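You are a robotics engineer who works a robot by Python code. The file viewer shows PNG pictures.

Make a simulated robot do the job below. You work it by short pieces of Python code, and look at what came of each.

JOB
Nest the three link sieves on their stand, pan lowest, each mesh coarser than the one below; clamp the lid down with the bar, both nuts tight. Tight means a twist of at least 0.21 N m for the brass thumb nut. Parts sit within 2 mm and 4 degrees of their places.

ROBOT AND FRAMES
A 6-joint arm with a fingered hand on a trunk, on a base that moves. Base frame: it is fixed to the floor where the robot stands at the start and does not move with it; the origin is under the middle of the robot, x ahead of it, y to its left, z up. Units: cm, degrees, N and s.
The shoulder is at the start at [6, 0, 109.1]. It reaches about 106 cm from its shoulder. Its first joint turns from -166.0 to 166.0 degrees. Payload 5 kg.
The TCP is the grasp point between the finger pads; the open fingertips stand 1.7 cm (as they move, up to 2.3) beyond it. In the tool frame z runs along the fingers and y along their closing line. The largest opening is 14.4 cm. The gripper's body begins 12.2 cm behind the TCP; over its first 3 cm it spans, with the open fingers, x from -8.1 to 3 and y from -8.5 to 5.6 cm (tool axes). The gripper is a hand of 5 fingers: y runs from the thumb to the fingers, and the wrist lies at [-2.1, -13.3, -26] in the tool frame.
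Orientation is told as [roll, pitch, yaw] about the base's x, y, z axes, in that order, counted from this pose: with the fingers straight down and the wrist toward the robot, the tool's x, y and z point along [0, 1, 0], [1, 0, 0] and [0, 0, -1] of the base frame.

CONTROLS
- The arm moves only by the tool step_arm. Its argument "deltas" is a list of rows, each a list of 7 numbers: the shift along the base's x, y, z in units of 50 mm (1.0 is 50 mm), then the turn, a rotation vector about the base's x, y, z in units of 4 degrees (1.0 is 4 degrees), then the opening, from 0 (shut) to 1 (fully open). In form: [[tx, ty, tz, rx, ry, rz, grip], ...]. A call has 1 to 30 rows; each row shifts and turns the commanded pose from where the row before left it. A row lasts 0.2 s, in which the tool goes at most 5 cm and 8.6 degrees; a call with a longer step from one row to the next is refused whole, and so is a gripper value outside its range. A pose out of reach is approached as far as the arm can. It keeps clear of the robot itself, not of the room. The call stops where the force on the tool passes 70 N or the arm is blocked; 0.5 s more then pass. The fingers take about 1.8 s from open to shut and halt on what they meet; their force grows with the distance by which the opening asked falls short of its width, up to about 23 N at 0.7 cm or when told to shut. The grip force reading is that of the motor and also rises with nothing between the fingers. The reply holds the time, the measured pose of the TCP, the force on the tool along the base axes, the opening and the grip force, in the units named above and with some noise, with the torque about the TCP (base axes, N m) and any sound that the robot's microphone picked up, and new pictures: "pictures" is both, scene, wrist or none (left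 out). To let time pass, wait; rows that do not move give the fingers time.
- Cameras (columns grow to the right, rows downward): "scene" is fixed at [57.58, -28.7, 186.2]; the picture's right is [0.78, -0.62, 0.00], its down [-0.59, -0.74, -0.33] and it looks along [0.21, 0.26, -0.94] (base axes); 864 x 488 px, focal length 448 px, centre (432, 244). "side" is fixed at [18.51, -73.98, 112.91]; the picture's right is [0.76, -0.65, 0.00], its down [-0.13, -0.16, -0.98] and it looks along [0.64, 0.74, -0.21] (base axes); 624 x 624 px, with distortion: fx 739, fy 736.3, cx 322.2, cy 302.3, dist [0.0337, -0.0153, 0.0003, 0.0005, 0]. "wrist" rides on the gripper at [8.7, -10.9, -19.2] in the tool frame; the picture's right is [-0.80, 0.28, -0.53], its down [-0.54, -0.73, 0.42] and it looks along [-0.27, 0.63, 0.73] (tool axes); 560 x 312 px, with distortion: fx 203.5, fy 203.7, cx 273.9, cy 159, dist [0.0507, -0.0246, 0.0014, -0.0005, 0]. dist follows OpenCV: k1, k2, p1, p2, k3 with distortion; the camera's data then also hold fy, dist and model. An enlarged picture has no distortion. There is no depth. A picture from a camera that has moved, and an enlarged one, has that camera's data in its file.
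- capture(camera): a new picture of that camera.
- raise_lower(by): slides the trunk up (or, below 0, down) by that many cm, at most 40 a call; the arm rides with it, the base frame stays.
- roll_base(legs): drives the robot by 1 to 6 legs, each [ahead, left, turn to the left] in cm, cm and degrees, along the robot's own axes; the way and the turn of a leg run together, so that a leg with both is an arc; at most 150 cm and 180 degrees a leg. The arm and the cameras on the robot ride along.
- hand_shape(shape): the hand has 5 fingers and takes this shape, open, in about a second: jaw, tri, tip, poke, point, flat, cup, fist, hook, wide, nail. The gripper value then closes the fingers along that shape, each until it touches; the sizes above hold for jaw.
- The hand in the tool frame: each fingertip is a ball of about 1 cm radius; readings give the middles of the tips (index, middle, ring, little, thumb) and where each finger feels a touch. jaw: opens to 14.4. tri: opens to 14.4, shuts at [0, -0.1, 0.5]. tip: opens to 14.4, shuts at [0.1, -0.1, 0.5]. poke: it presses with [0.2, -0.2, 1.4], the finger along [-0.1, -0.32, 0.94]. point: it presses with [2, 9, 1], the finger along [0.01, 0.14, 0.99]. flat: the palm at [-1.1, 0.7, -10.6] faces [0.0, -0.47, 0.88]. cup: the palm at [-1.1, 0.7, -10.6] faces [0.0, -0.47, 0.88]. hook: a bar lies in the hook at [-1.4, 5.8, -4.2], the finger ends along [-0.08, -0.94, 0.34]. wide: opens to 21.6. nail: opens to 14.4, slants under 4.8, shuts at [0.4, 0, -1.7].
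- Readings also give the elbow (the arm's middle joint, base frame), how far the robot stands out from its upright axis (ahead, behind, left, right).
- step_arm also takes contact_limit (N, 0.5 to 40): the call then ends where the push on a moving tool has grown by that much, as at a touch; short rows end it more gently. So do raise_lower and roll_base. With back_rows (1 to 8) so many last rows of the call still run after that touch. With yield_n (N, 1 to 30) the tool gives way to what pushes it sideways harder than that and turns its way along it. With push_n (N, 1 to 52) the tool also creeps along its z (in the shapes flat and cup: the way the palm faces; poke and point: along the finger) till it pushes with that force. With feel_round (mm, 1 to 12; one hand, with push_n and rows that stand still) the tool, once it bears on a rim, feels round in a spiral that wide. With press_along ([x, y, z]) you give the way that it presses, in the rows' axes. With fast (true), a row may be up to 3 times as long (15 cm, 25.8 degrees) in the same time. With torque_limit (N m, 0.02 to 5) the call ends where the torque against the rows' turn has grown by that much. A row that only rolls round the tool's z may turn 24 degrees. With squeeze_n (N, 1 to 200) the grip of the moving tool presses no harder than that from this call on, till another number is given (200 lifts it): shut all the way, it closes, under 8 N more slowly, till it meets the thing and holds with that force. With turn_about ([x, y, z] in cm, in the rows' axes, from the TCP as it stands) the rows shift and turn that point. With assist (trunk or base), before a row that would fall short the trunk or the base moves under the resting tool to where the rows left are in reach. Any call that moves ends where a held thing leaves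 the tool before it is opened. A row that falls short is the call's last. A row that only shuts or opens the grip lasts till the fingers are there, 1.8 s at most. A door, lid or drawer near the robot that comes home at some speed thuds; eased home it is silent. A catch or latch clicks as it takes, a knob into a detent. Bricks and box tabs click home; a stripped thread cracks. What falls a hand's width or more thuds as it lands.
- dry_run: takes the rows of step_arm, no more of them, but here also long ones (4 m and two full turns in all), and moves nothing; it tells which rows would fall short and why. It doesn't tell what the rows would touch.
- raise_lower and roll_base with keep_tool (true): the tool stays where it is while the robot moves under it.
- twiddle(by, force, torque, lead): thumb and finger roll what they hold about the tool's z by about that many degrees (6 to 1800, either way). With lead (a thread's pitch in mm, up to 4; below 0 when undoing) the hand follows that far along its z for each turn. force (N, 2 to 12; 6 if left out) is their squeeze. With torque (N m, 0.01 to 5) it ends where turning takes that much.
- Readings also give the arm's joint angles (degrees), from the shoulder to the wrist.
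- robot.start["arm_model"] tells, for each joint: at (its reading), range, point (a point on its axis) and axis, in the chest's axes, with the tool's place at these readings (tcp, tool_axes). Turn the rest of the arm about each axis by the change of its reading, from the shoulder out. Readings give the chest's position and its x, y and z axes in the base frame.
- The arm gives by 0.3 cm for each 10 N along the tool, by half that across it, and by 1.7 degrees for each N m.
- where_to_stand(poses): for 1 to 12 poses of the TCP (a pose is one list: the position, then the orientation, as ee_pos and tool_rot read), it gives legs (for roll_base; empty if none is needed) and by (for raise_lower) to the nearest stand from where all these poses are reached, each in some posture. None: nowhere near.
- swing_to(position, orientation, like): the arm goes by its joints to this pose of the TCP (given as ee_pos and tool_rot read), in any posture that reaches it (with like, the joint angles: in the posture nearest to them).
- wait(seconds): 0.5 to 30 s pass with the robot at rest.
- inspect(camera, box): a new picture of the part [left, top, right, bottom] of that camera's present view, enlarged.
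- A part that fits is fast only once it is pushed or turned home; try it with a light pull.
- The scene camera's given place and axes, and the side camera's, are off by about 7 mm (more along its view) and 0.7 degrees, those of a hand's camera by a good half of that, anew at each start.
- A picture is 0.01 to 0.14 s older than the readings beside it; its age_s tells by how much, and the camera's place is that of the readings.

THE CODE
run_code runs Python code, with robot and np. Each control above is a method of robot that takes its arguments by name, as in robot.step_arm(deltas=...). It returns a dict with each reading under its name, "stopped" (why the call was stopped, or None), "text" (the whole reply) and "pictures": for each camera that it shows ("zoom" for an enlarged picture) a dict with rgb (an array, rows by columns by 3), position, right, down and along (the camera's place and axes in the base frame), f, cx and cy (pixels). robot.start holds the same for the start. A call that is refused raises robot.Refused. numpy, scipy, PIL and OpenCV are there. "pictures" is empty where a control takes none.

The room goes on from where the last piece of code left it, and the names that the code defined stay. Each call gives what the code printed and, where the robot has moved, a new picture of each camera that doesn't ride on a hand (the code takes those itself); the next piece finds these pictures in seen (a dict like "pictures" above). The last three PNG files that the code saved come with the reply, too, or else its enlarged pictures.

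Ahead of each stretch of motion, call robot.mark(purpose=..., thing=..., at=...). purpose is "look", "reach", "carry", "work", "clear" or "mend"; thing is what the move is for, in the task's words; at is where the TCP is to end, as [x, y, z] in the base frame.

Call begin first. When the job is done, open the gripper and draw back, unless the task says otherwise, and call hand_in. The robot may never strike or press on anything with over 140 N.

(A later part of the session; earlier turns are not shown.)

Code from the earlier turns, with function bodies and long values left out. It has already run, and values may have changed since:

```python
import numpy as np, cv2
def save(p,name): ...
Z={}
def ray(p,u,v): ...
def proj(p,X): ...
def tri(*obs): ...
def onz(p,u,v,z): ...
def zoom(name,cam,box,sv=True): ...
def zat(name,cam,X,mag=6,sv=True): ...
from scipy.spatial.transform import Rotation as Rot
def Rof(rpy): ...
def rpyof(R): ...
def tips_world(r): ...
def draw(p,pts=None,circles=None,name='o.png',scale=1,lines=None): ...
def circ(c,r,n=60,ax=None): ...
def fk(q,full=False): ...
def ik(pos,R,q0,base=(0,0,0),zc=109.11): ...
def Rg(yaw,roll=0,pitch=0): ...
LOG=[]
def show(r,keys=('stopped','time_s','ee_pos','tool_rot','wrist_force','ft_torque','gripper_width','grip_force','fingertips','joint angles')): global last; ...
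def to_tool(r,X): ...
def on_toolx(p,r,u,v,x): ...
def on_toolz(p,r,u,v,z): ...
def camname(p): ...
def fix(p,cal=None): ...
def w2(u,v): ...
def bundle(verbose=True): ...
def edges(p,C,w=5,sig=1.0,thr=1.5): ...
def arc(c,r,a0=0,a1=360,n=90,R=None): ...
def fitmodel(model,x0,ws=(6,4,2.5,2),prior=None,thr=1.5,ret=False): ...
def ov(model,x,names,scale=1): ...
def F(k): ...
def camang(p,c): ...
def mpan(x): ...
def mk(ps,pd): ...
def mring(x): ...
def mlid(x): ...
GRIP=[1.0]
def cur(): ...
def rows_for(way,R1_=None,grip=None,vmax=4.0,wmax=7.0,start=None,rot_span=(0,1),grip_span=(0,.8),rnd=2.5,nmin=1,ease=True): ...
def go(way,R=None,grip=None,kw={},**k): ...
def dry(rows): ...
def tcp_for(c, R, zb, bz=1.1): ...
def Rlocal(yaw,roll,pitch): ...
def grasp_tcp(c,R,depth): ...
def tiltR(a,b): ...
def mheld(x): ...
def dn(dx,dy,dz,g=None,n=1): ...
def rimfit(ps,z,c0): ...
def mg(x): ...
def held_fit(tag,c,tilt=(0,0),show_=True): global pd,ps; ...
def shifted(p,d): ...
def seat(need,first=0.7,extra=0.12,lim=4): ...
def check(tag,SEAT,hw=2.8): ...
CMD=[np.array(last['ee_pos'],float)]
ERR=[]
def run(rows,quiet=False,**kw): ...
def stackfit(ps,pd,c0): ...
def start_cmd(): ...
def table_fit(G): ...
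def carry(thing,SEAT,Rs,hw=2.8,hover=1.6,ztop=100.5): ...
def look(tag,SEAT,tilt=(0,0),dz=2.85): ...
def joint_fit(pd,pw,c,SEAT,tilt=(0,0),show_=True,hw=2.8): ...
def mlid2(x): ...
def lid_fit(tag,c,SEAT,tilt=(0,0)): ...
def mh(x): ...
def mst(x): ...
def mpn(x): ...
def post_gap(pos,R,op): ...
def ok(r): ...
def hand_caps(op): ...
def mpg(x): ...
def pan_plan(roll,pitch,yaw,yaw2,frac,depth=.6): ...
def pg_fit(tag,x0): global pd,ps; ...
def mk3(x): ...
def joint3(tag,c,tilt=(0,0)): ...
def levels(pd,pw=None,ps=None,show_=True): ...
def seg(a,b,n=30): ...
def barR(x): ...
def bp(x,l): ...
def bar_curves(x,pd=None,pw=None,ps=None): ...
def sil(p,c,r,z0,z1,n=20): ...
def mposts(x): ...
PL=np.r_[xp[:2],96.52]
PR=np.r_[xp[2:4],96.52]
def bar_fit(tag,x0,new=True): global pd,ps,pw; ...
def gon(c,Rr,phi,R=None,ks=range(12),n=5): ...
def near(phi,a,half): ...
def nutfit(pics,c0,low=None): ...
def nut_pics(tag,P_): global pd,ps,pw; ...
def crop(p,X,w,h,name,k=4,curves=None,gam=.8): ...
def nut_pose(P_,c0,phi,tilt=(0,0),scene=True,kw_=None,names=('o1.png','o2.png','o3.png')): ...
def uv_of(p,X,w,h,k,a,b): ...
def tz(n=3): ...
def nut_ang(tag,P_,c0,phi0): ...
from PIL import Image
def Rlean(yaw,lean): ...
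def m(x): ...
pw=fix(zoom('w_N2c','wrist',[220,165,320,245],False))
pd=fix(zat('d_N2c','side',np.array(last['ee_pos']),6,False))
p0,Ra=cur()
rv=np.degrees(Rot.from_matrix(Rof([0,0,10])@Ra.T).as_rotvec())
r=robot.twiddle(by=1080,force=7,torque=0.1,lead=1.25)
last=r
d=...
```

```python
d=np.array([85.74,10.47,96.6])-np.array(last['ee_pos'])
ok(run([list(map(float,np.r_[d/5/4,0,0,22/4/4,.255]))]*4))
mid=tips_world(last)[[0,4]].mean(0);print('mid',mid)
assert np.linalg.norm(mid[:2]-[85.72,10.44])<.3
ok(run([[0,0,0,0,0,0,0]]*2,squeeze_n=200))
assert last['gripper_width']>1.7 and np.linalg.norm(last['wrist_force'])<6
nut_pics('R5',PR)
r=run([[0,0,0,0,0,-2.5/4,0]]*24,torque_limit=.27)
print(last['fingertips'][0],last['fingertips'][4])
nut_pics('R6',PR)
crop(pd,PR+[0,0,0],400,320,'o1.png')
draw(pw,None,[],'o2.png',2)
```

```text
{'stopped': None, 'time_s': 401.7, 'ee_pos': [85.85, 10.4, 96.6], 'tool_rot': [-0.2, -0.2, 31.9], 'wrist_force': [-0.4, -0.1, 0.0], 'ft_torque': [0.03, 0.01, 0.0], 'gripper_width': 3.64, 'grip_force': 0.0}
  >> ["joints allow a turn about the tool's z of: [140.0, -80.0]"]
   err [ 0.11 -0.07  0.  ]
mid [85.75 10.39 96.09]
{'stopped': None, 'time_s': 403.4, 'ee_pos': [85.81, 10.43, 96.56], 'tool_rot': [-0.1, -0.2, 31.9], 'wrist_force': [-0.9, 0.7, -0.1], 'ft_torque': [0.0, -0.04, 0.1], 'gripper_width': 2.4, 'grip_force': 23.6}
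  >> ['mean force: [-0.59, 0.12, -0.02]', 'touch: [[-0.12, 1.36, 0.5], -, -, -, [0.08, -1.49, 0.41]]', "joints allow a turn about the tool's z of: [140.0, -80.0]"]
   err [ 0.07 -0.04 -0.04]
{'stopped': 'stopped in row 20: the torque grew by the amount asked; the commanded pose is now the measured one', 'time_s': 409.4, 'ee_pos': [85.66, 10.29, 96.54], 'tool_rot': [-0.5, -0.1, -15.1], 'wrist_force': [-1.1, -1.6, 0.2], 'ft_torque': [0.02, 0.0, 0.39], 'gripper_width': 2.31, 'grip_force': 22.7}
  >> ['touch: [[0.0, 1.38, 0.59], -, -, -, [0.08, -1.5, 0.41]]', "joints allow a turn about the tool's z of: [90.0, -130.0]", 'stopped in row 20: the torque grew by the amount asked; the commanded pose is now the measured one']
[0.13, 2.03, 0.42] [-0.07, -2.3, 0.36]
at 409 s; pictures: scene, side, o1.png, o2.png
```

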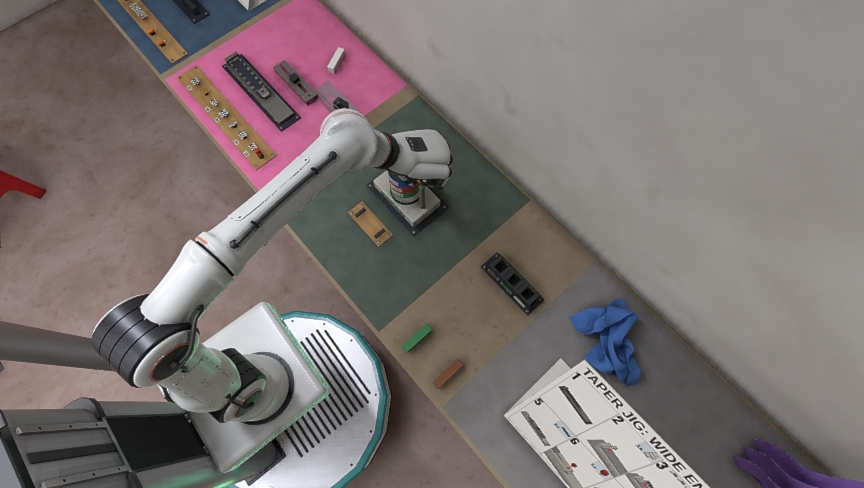

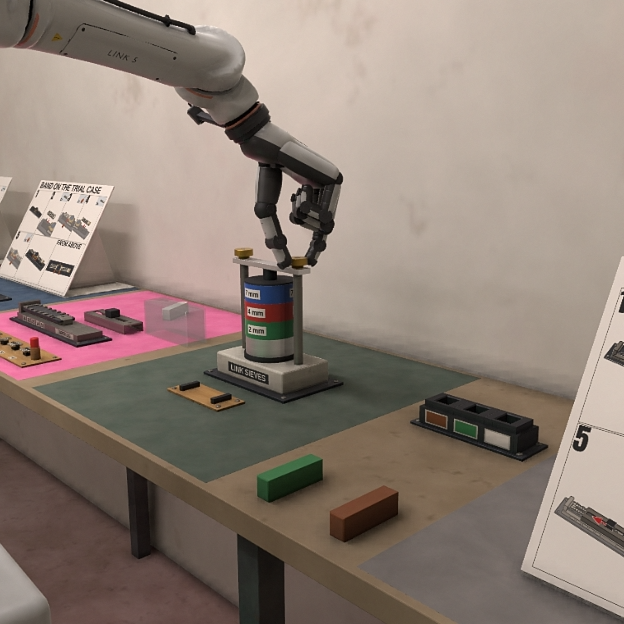

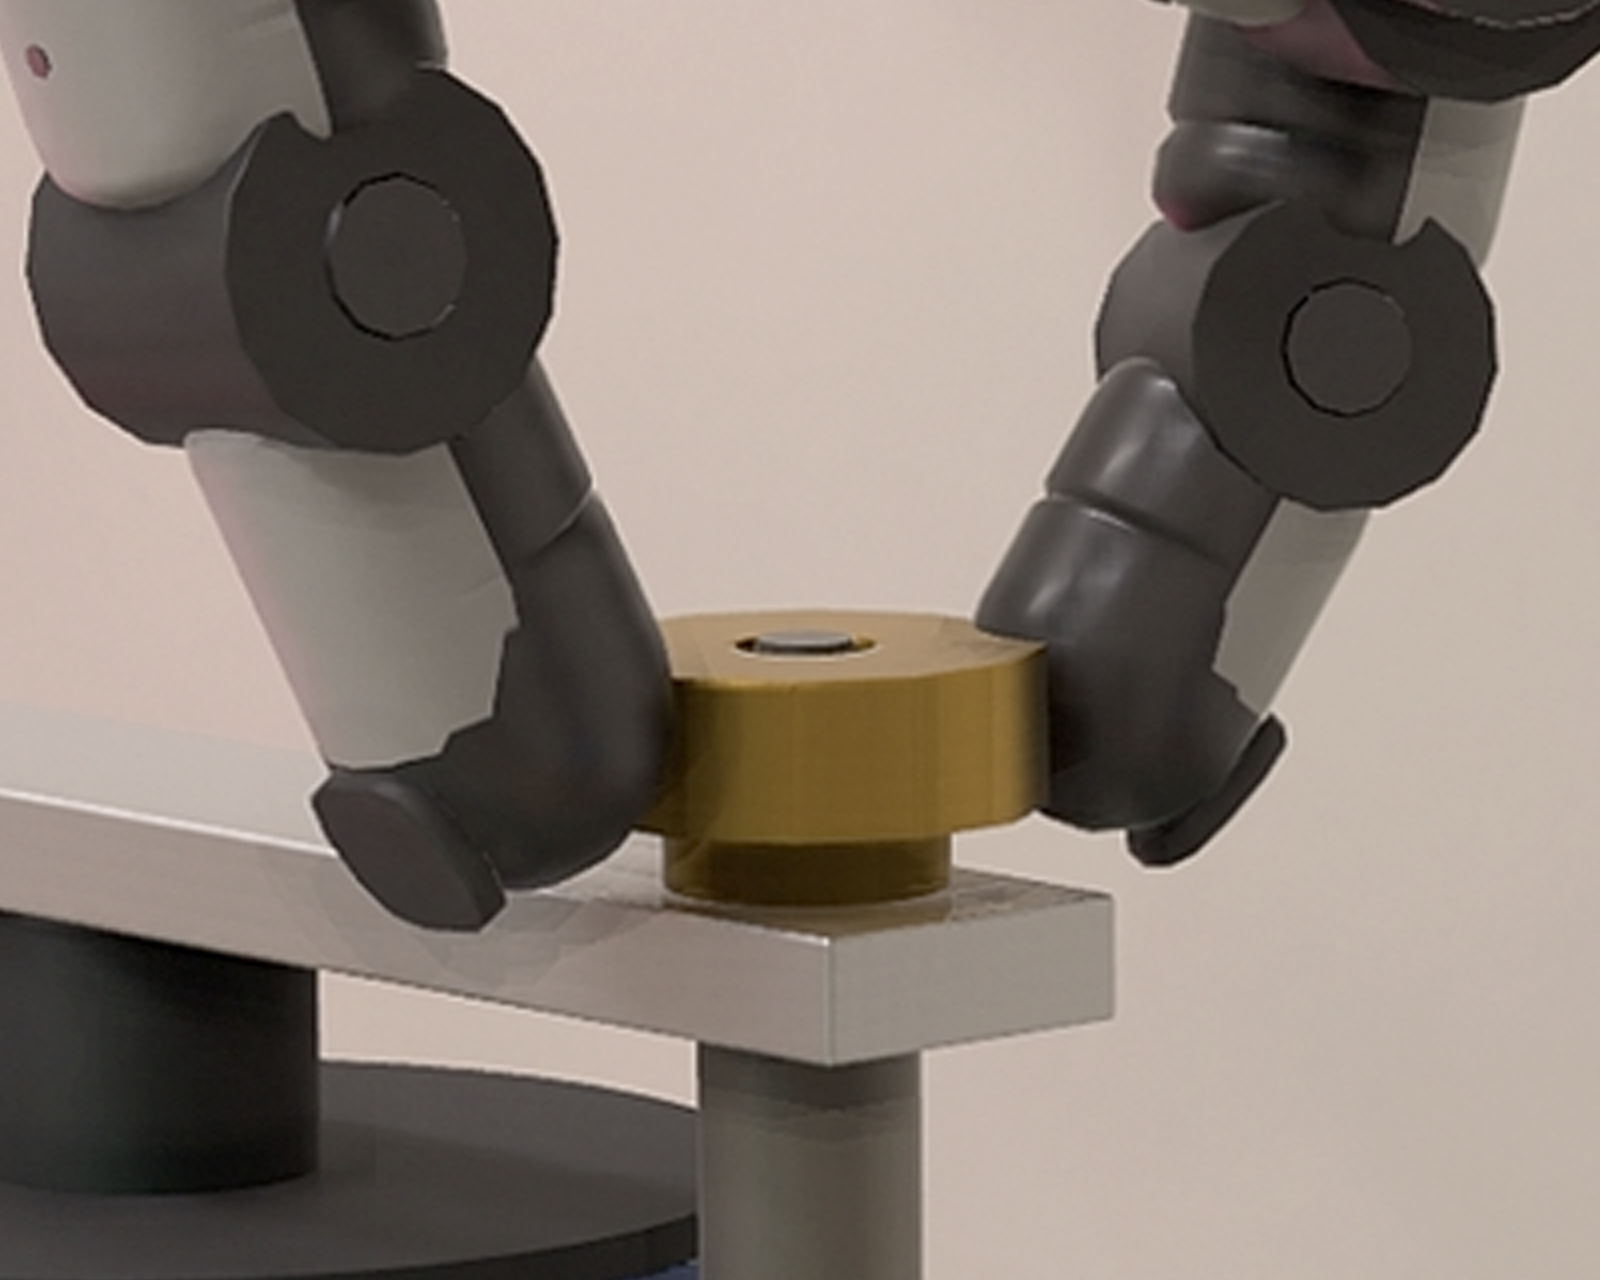

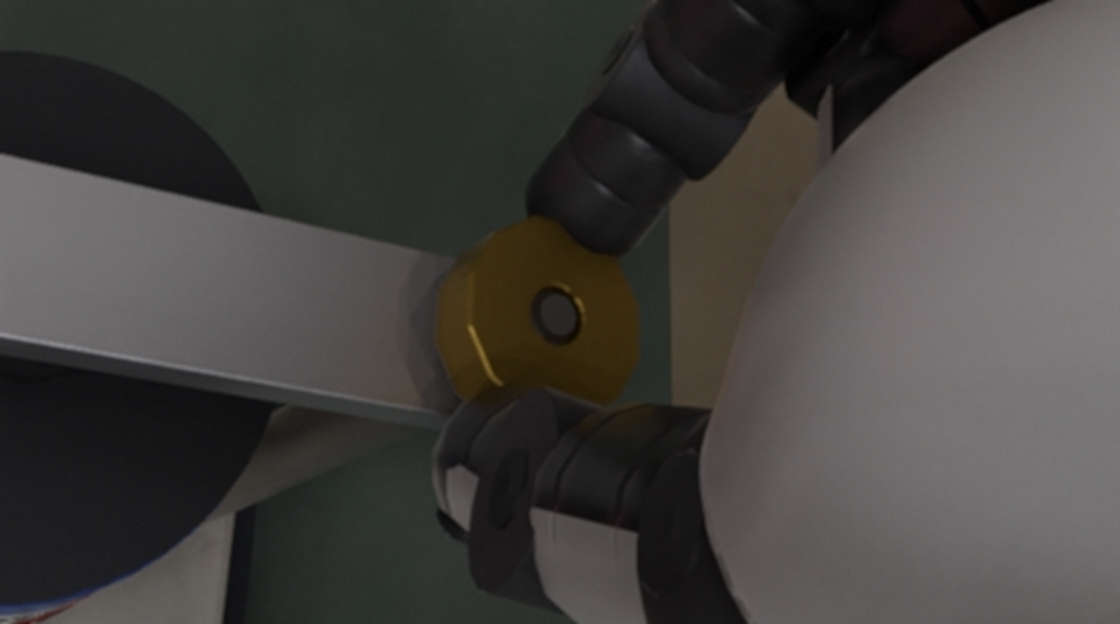

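```python
print([l for r_ in LOG[-14:] for l in r_['text'].split('\n') if 'sound' in l.lower() or 'crack' in l.lower() or 'hear' in l.lower()])
robot.mark(purpose='clear',thing='right brass thumb nut',at=[72,-8,110])
ok(run([[0,0,0,0,0,0,.36]]*2))
assert last['grip_force']<1 and last['gripper_width']>4.5
p0=start_cmd()[0]
rows=rows_for([p0+[0,0,7],[72,-8,110]],None,.6,start=start_cmd(),rnd=3,vmax=3.5,grip_span=(.3,1))
t=robot.dry_run(deltas=rows)['text'];print(t);assert 'every row' in t
ok(run(rows))
pd=fix(zat('d_end','side',[85.3,16.8,88],4,False));ps=fix(zat('s_end','scene',[85.3,16.8,88],6,False))
draw(pd,None,[],'o1.png',2);draw(ps,None,[],'o2.png',1.6)
pt=fix(zat('d_end2','side',[85.3,16.8,94],6,False));draw(pt,None,[],'o3.png',2)
```

```text
[]
{'stopped': None, 'time_s': 411.1, 'ee_pos': [85.68, 10.31, 96.55], 'tool_rot': [-0.5, -0.1, -15.8], 'wrist_force': [0.2, -0.1, -0.2], 'ft_torque': [-0.01, 0.01, 0.02], 'gripper_width': 5.27, 'grip_force': 0.1}
  >> ['mean force: [0.0, -0.32, -0.07]', "joints allow a turn about the tool's z of: [90.0, -130.0]"]
   err [0.02 0.02 0.01]
every row is in reach
fingertips at the last pose, as now bent (base frame): [[75.5, -9.0, 109.4], [71.1, -9.1, 116.7], [70.0, -11.1, 117.9], [69.5, -12.7, 118.8], [68.5, -7.1, 109.6]]
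{'stopped': None, 'time_s': 414.3, 'ee_pos': [72.13, -7.93, 110.04], 'tool_rot': [-0.3, -0.1, -15.7], 'wrist_force': [-0.3, 0.1, -0.7], 'ft_torque': [0.03, 0.03, 0.02], 'gripper_width': 8.47, 'grip_force': 0.0}
  >> ["joints allow a turn about the tool's z of: [100.0, -100.0]"]
   err [0.15 0.09 0.05]
at 414 s; pictures: scene, side, o1.png, o2.png, o3.png
```

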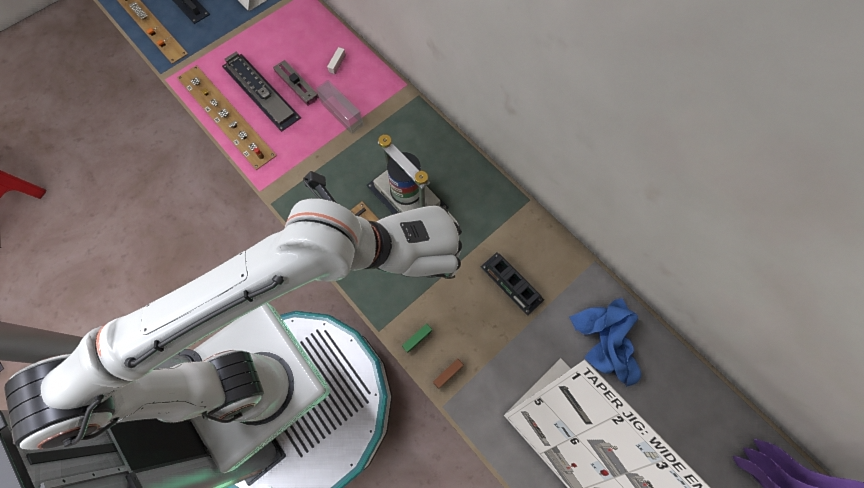

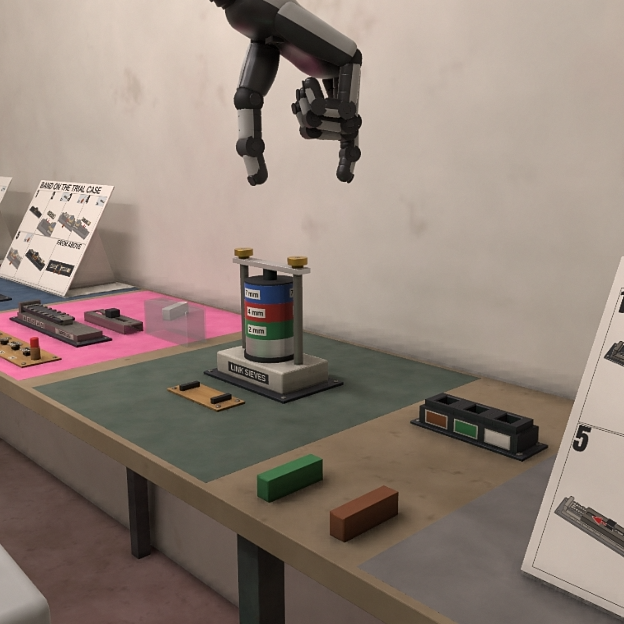

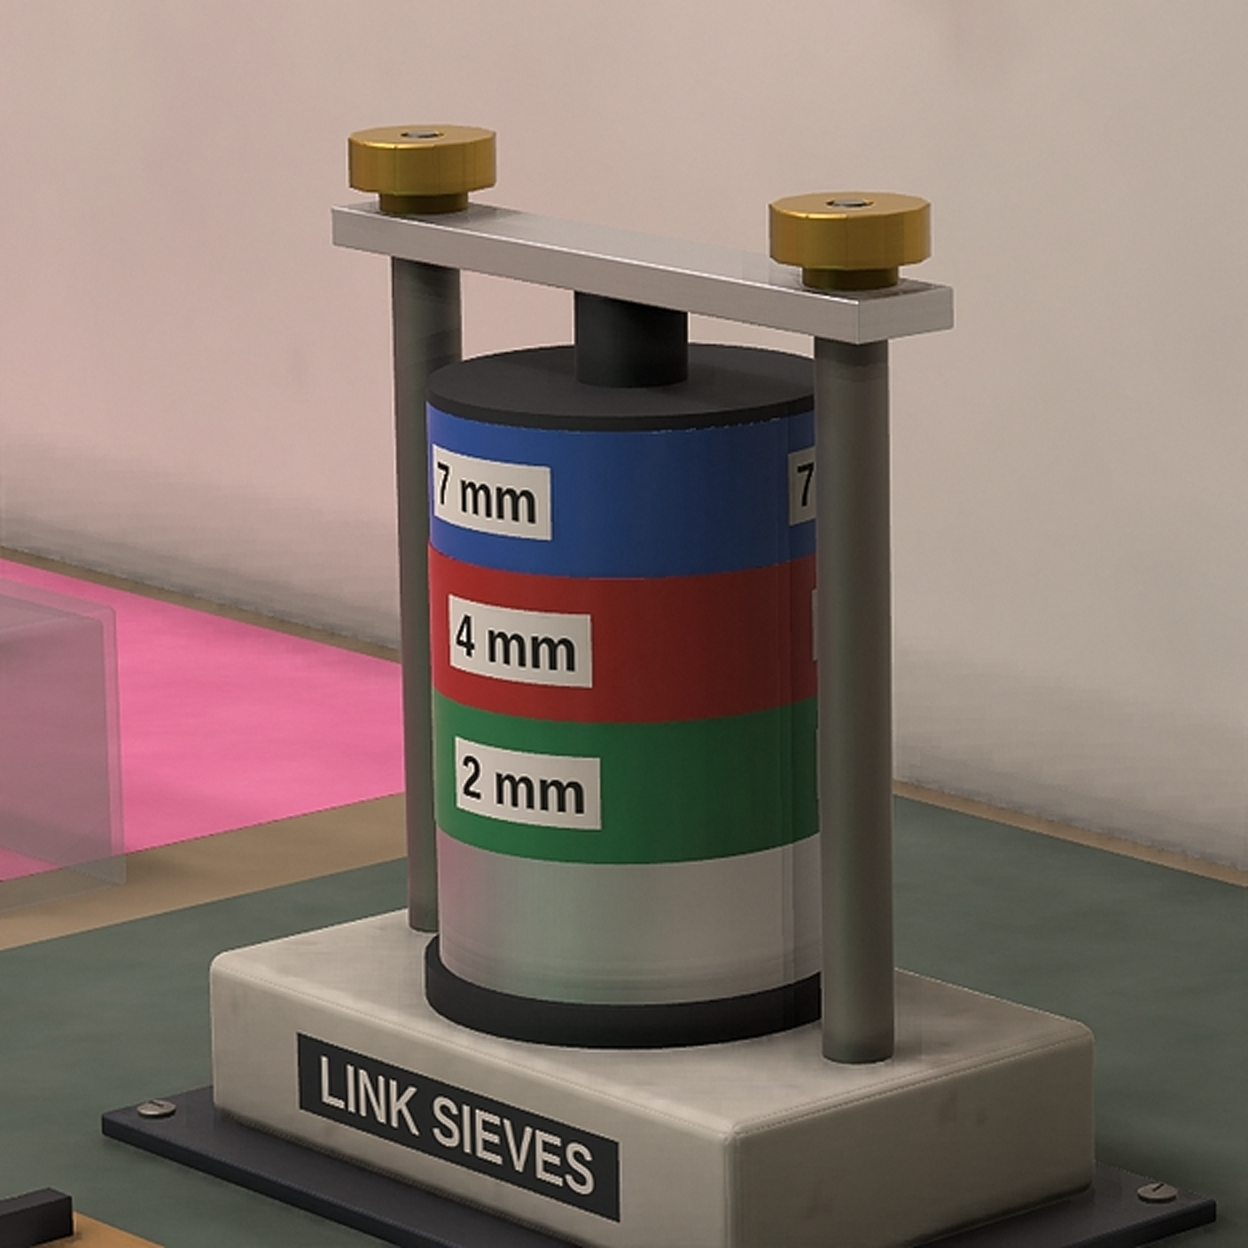

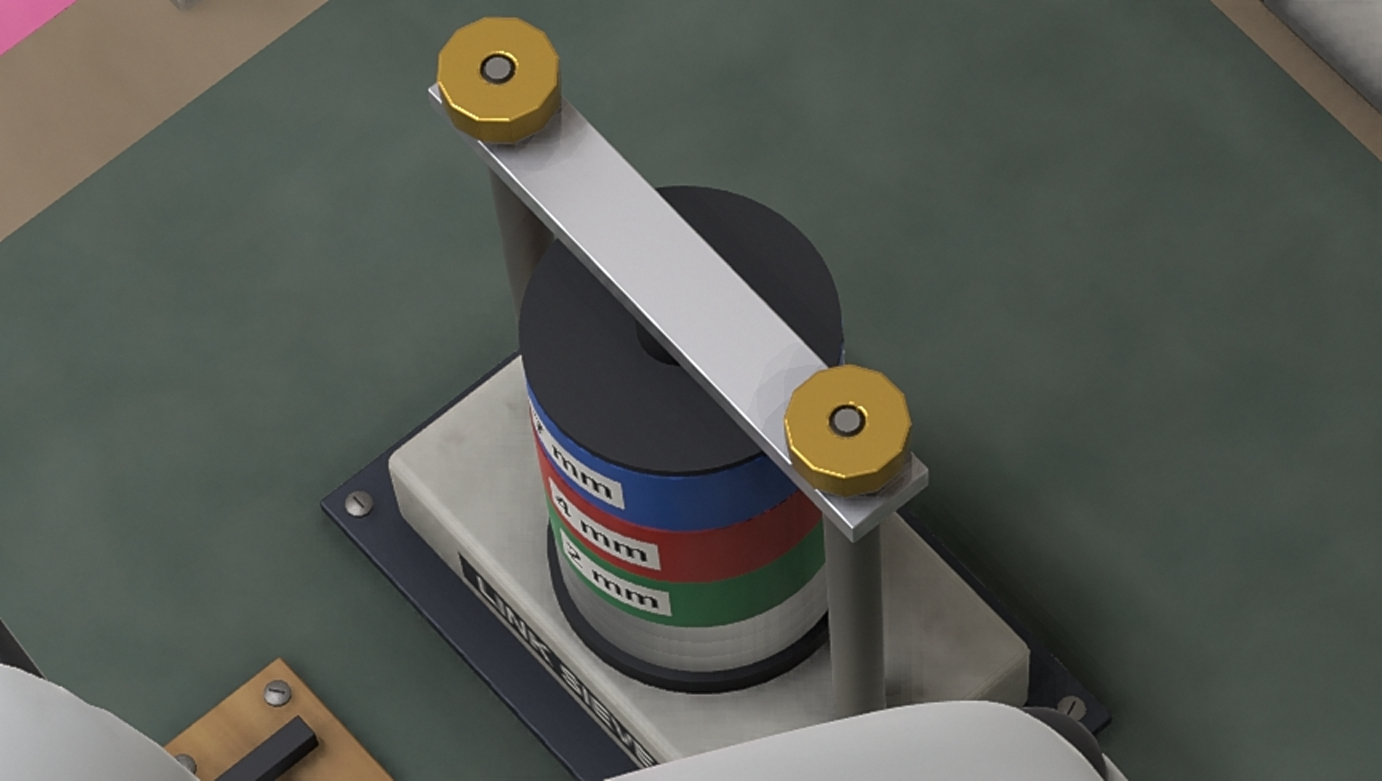

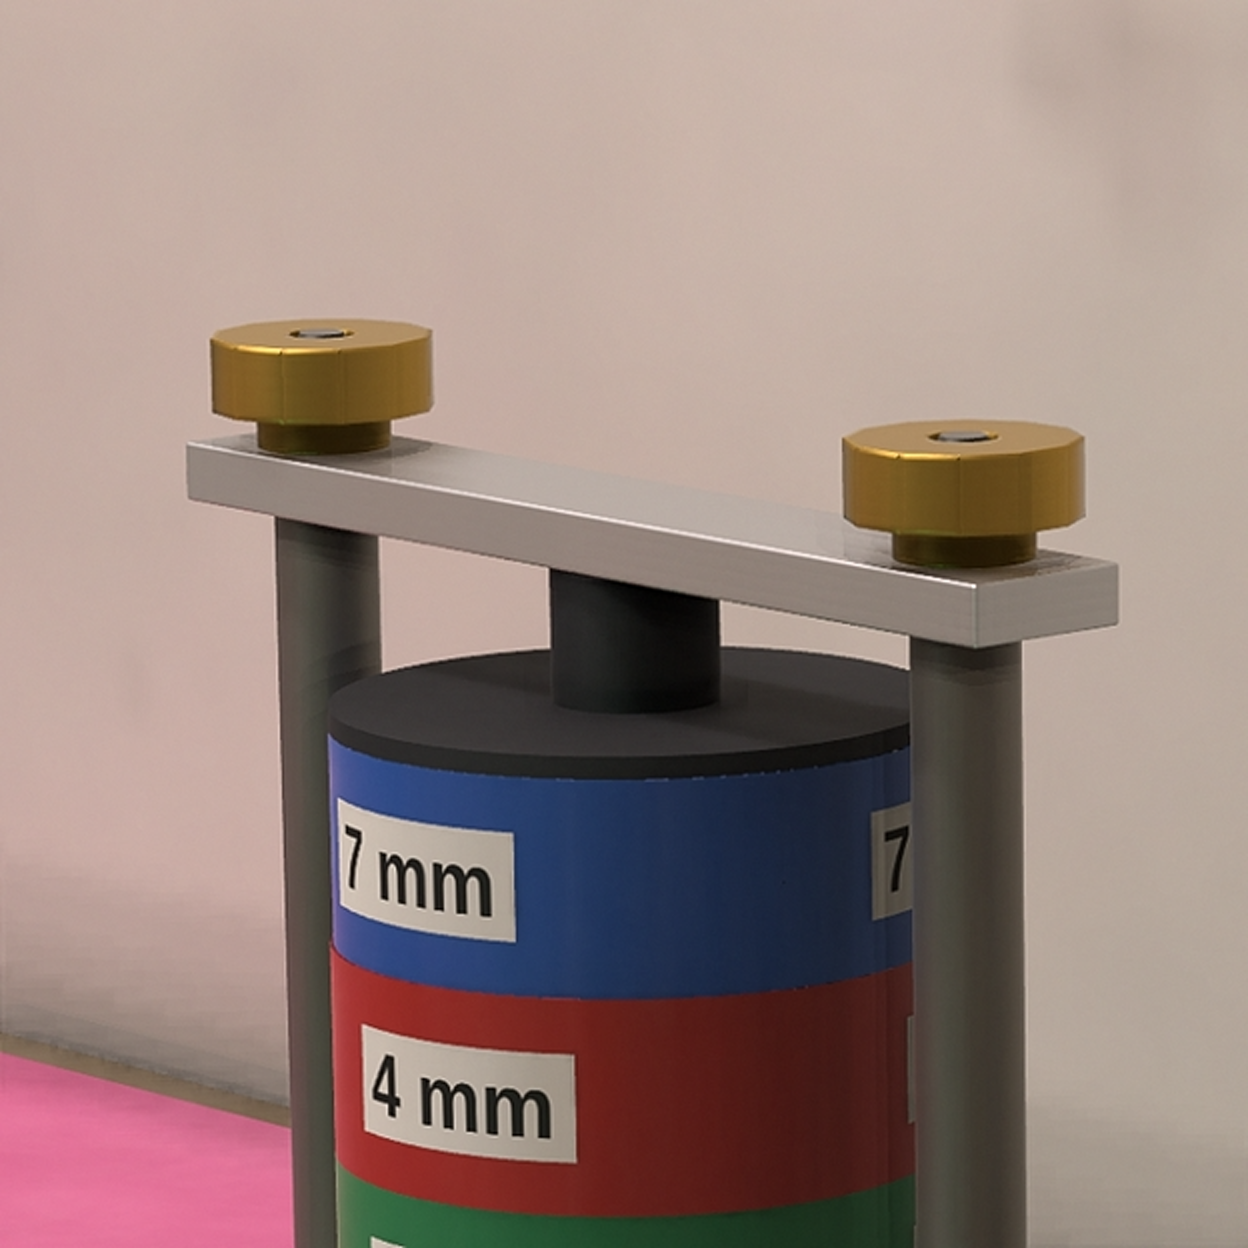

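```python
ims=[]
for p in (fix(Z['s_L9']),fix(zat('s_Lend','scene',PL,6,False))):
    u,v=proj(p,PL)[0];ims.append(np.array(Image.fromarray(p['rgb']).crop((int(u-60),int(v-60),int(u+60),int(v+60))).resize((600,600),Image.BICUBIC)))
Image.fromarray(np.hstack(ims)).save('o1.png')
a=robot.start['pictures']['scene']['rgb'];b=robot.capture(camera='scene')['pictures']['scene']['rgb']
Image.fromarray(np.vstack([a,b])).save('o2.png')
print([l for r_ in LOG for l in r_['text'].split('\n') if any(k in l.lower() for k in ('sound','crack','thud','heard'))])
```

```text
[]
at 414 s; pictures: o1.png, o2.png
```

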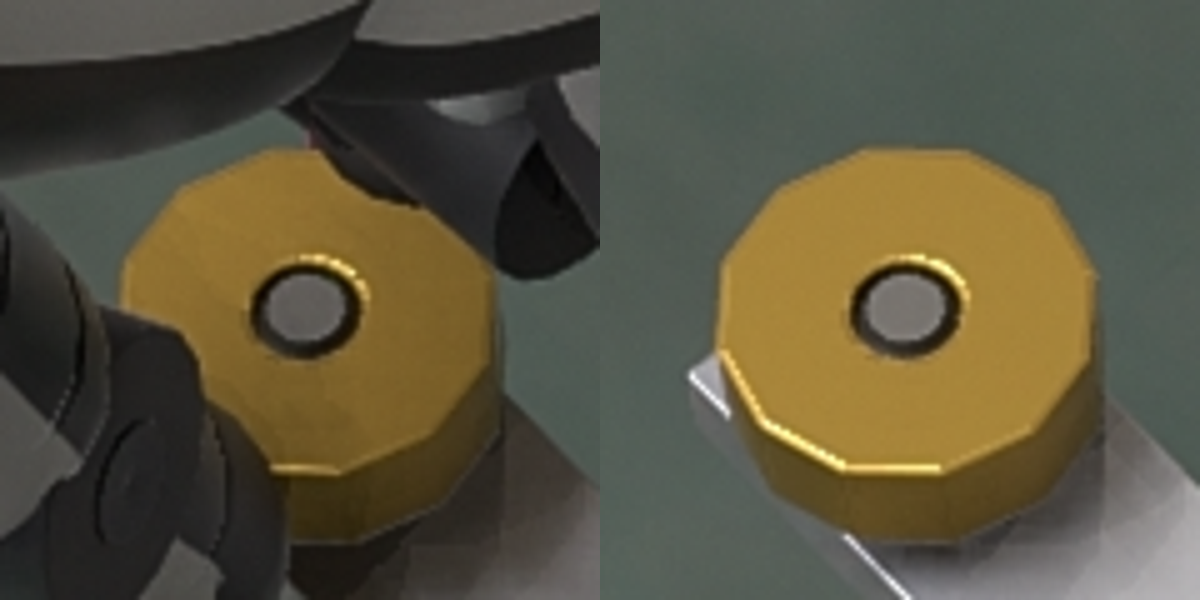

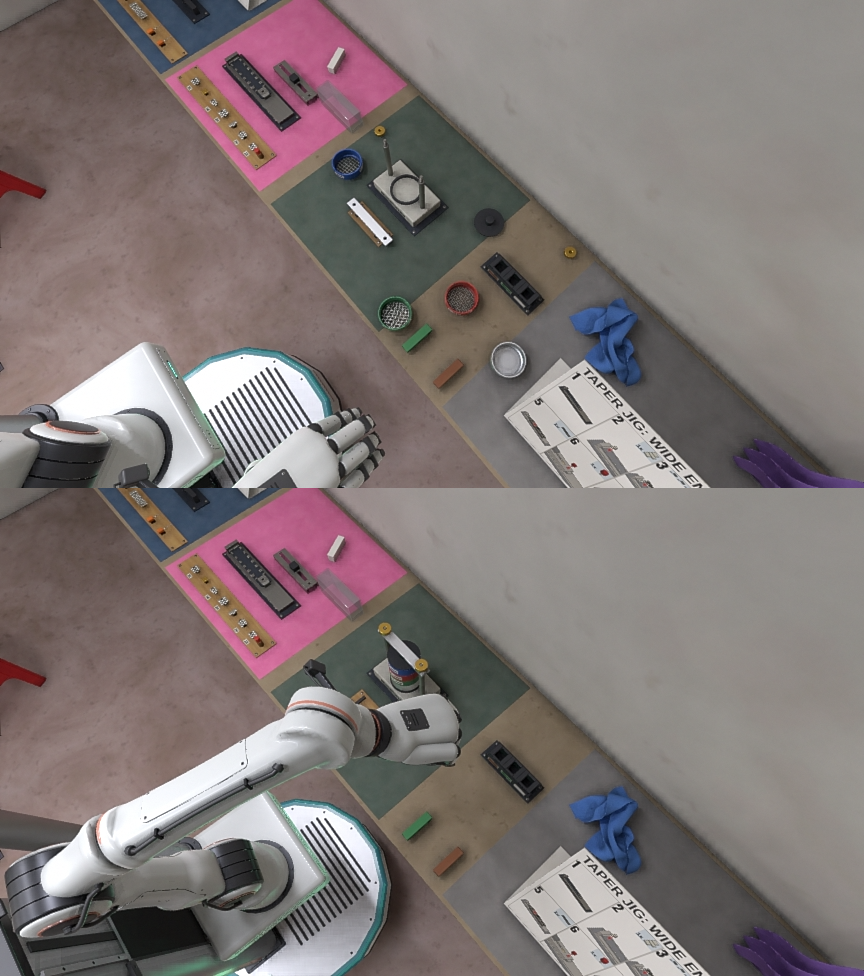

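```python
pd=fix(zat('d_end3','side',[85.3,16.8,86.5],5,False));ps=fix(zat('s_end3','scene',[85.3,16.8,88],6,False))
x=levels(pd,None,ps,show_=False)
for k,p in list(Z.items())[:40]:
    a=np.array(p['along']);print(k,p['rgb'].shape,round(p['f']),np.round(p['position'],0))
```

```text
0.25 570 [0. 0.]
pan [0.03 0.05]
green [-0.01  0.04]
red [-0.05 -0.04]
blue [ 0.02 -0.01]
lid [0.04 0.05]
a (488, 864, 3) 1560 [ 58. -29. 186.]
b (624, 624, 3) 2099 [ 19. -74. 113.]
c (624, 624, 3) 1717 [ 19. -74. 113.]
d (488, 864, 3) 1456 [ 58. -29. 186.]
e (624, 624, 3) 3299 [ 19. -74. 113.]
f (488, 864, 3) 2184 [ 58. -29. 186.]
w0 (312, 560, 3) 204 [ 28. -15. 130.]
g (488, 864, 3) 1841 [ 58. -29. 186.]
h (624, 624, 3) 2100 [ 19. -74. 113.]
i (488, 864, 3) 1381 [ 58. -29. 186.]
s_stand (488, 864, 3) 2057 [ 58. -29. 186.]
d_posts (624, 624, 3) 4421 [ 19. -74. 113.]
d_ring (624, 624, 3) 3677 [ 19. -74. 113.]
d_nut1 (624, 624, 3) 4421 [ 19. -74. 113.]
d_lid (624, 624, 3) 4425 [ 19. -74. 113.]
d_pan (624, 624, 3) 4439 [ 19. -74. 113.]
d_bar (624, 624, 3) 4421 [ 19. -74. 113.]
s_bar (488, 864, 3) 2685 [ 58. -29. 186.]
s_pan (488, 864, 3) 2685 [ 58. -29. 186.]
d_h1 (624, 624, 3) 1626 [ 19. -74. 113.]
s_h1 (488, 864, 3) 1343 [ 58. -29. 186.]
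w1 (312, 560, 3) 204 [ 49. -15. 110.]
d_h1b (624, 624, 3) 2948 [ 19. -74. 113.]
s_h1b (488, 864, 3) 2663 [ 58. -29. 186.]
d_t1 (624, 624, 3) 4421 [ 19. -74. 113.]
d_t1th (624, 624, 3) 4425 [ 19. -74. 113.]
w_t1 (312, 560, 3) 291 [ 49. -15. 110.]
w1a (312, 560, 3) 633 [ 49. -15. 110.]
w1b (312, 560, 3) 562 [ 49. -15. 110.]
w1c (312, 560, 3) 533 [ 49. -15. 110.]
S0 (488, 864, 3) 448 [ 58. -29. 186.]
D0 (624, 624, 3) 739 [ 19. -74. 113.]
d_t2 (624, 624, 3) 2957 [ 19. -74. 113.]
s_t2 (488, 864, 3) 2228 [ 58. -29. 186.]
w_t2 (312, 560, 3) 305 [ 65. -23. 102.]
d_h2 (624, 624, 3) 3313 [ 19. -74. 113.]
d_g1 (624, 624, 3) 3692 [ 19. -74. 113.]
w_g1 (312, 560, 3) 429 [ 67. -23.  98.]
d_p1 (624, 624, 3) 4421 [ 19. -74. 113.]
d_p1b (624, 624, 3) 3677 [ 19. -74. 113.]
at 414 s; pictures: 409_zoom.png, 410_zoom.png
```

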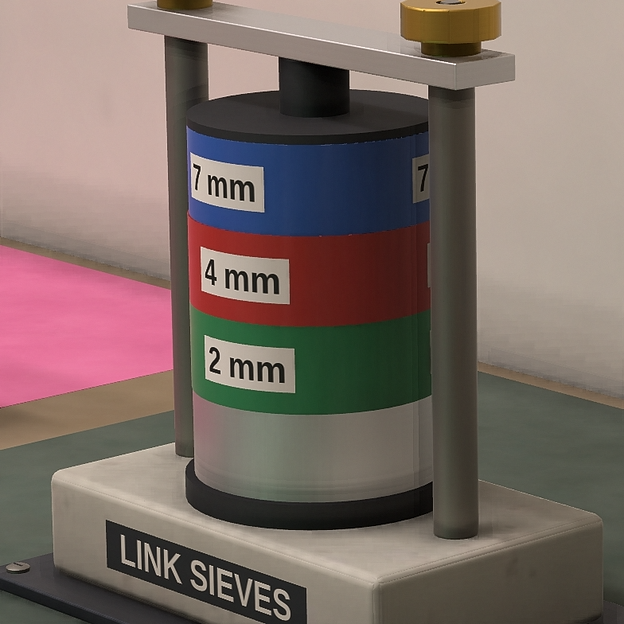

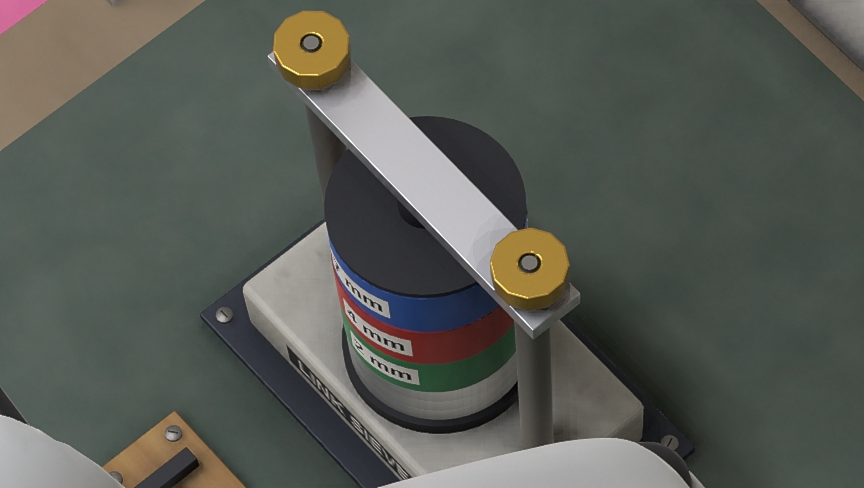

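```python
Image.fromarray(np.vstack([Z['d']['rgb'],Z['a']['rgb'],Z['f']['rgb']])).save('o1.png')
```

```text
at 414 s; pictures: o1.png
```

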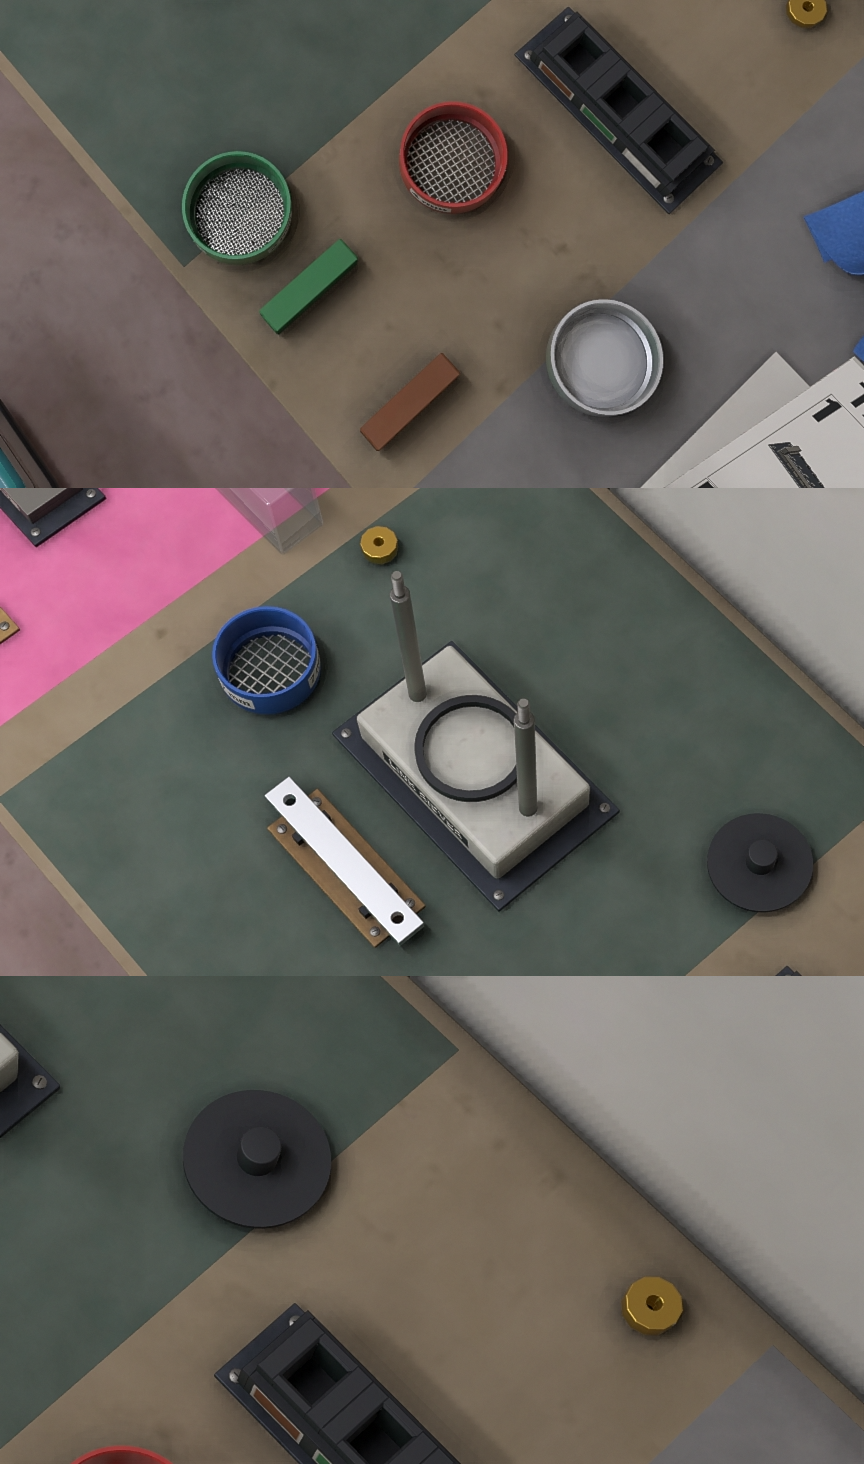

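Request:
hand_in()

```text
Handed in.
```

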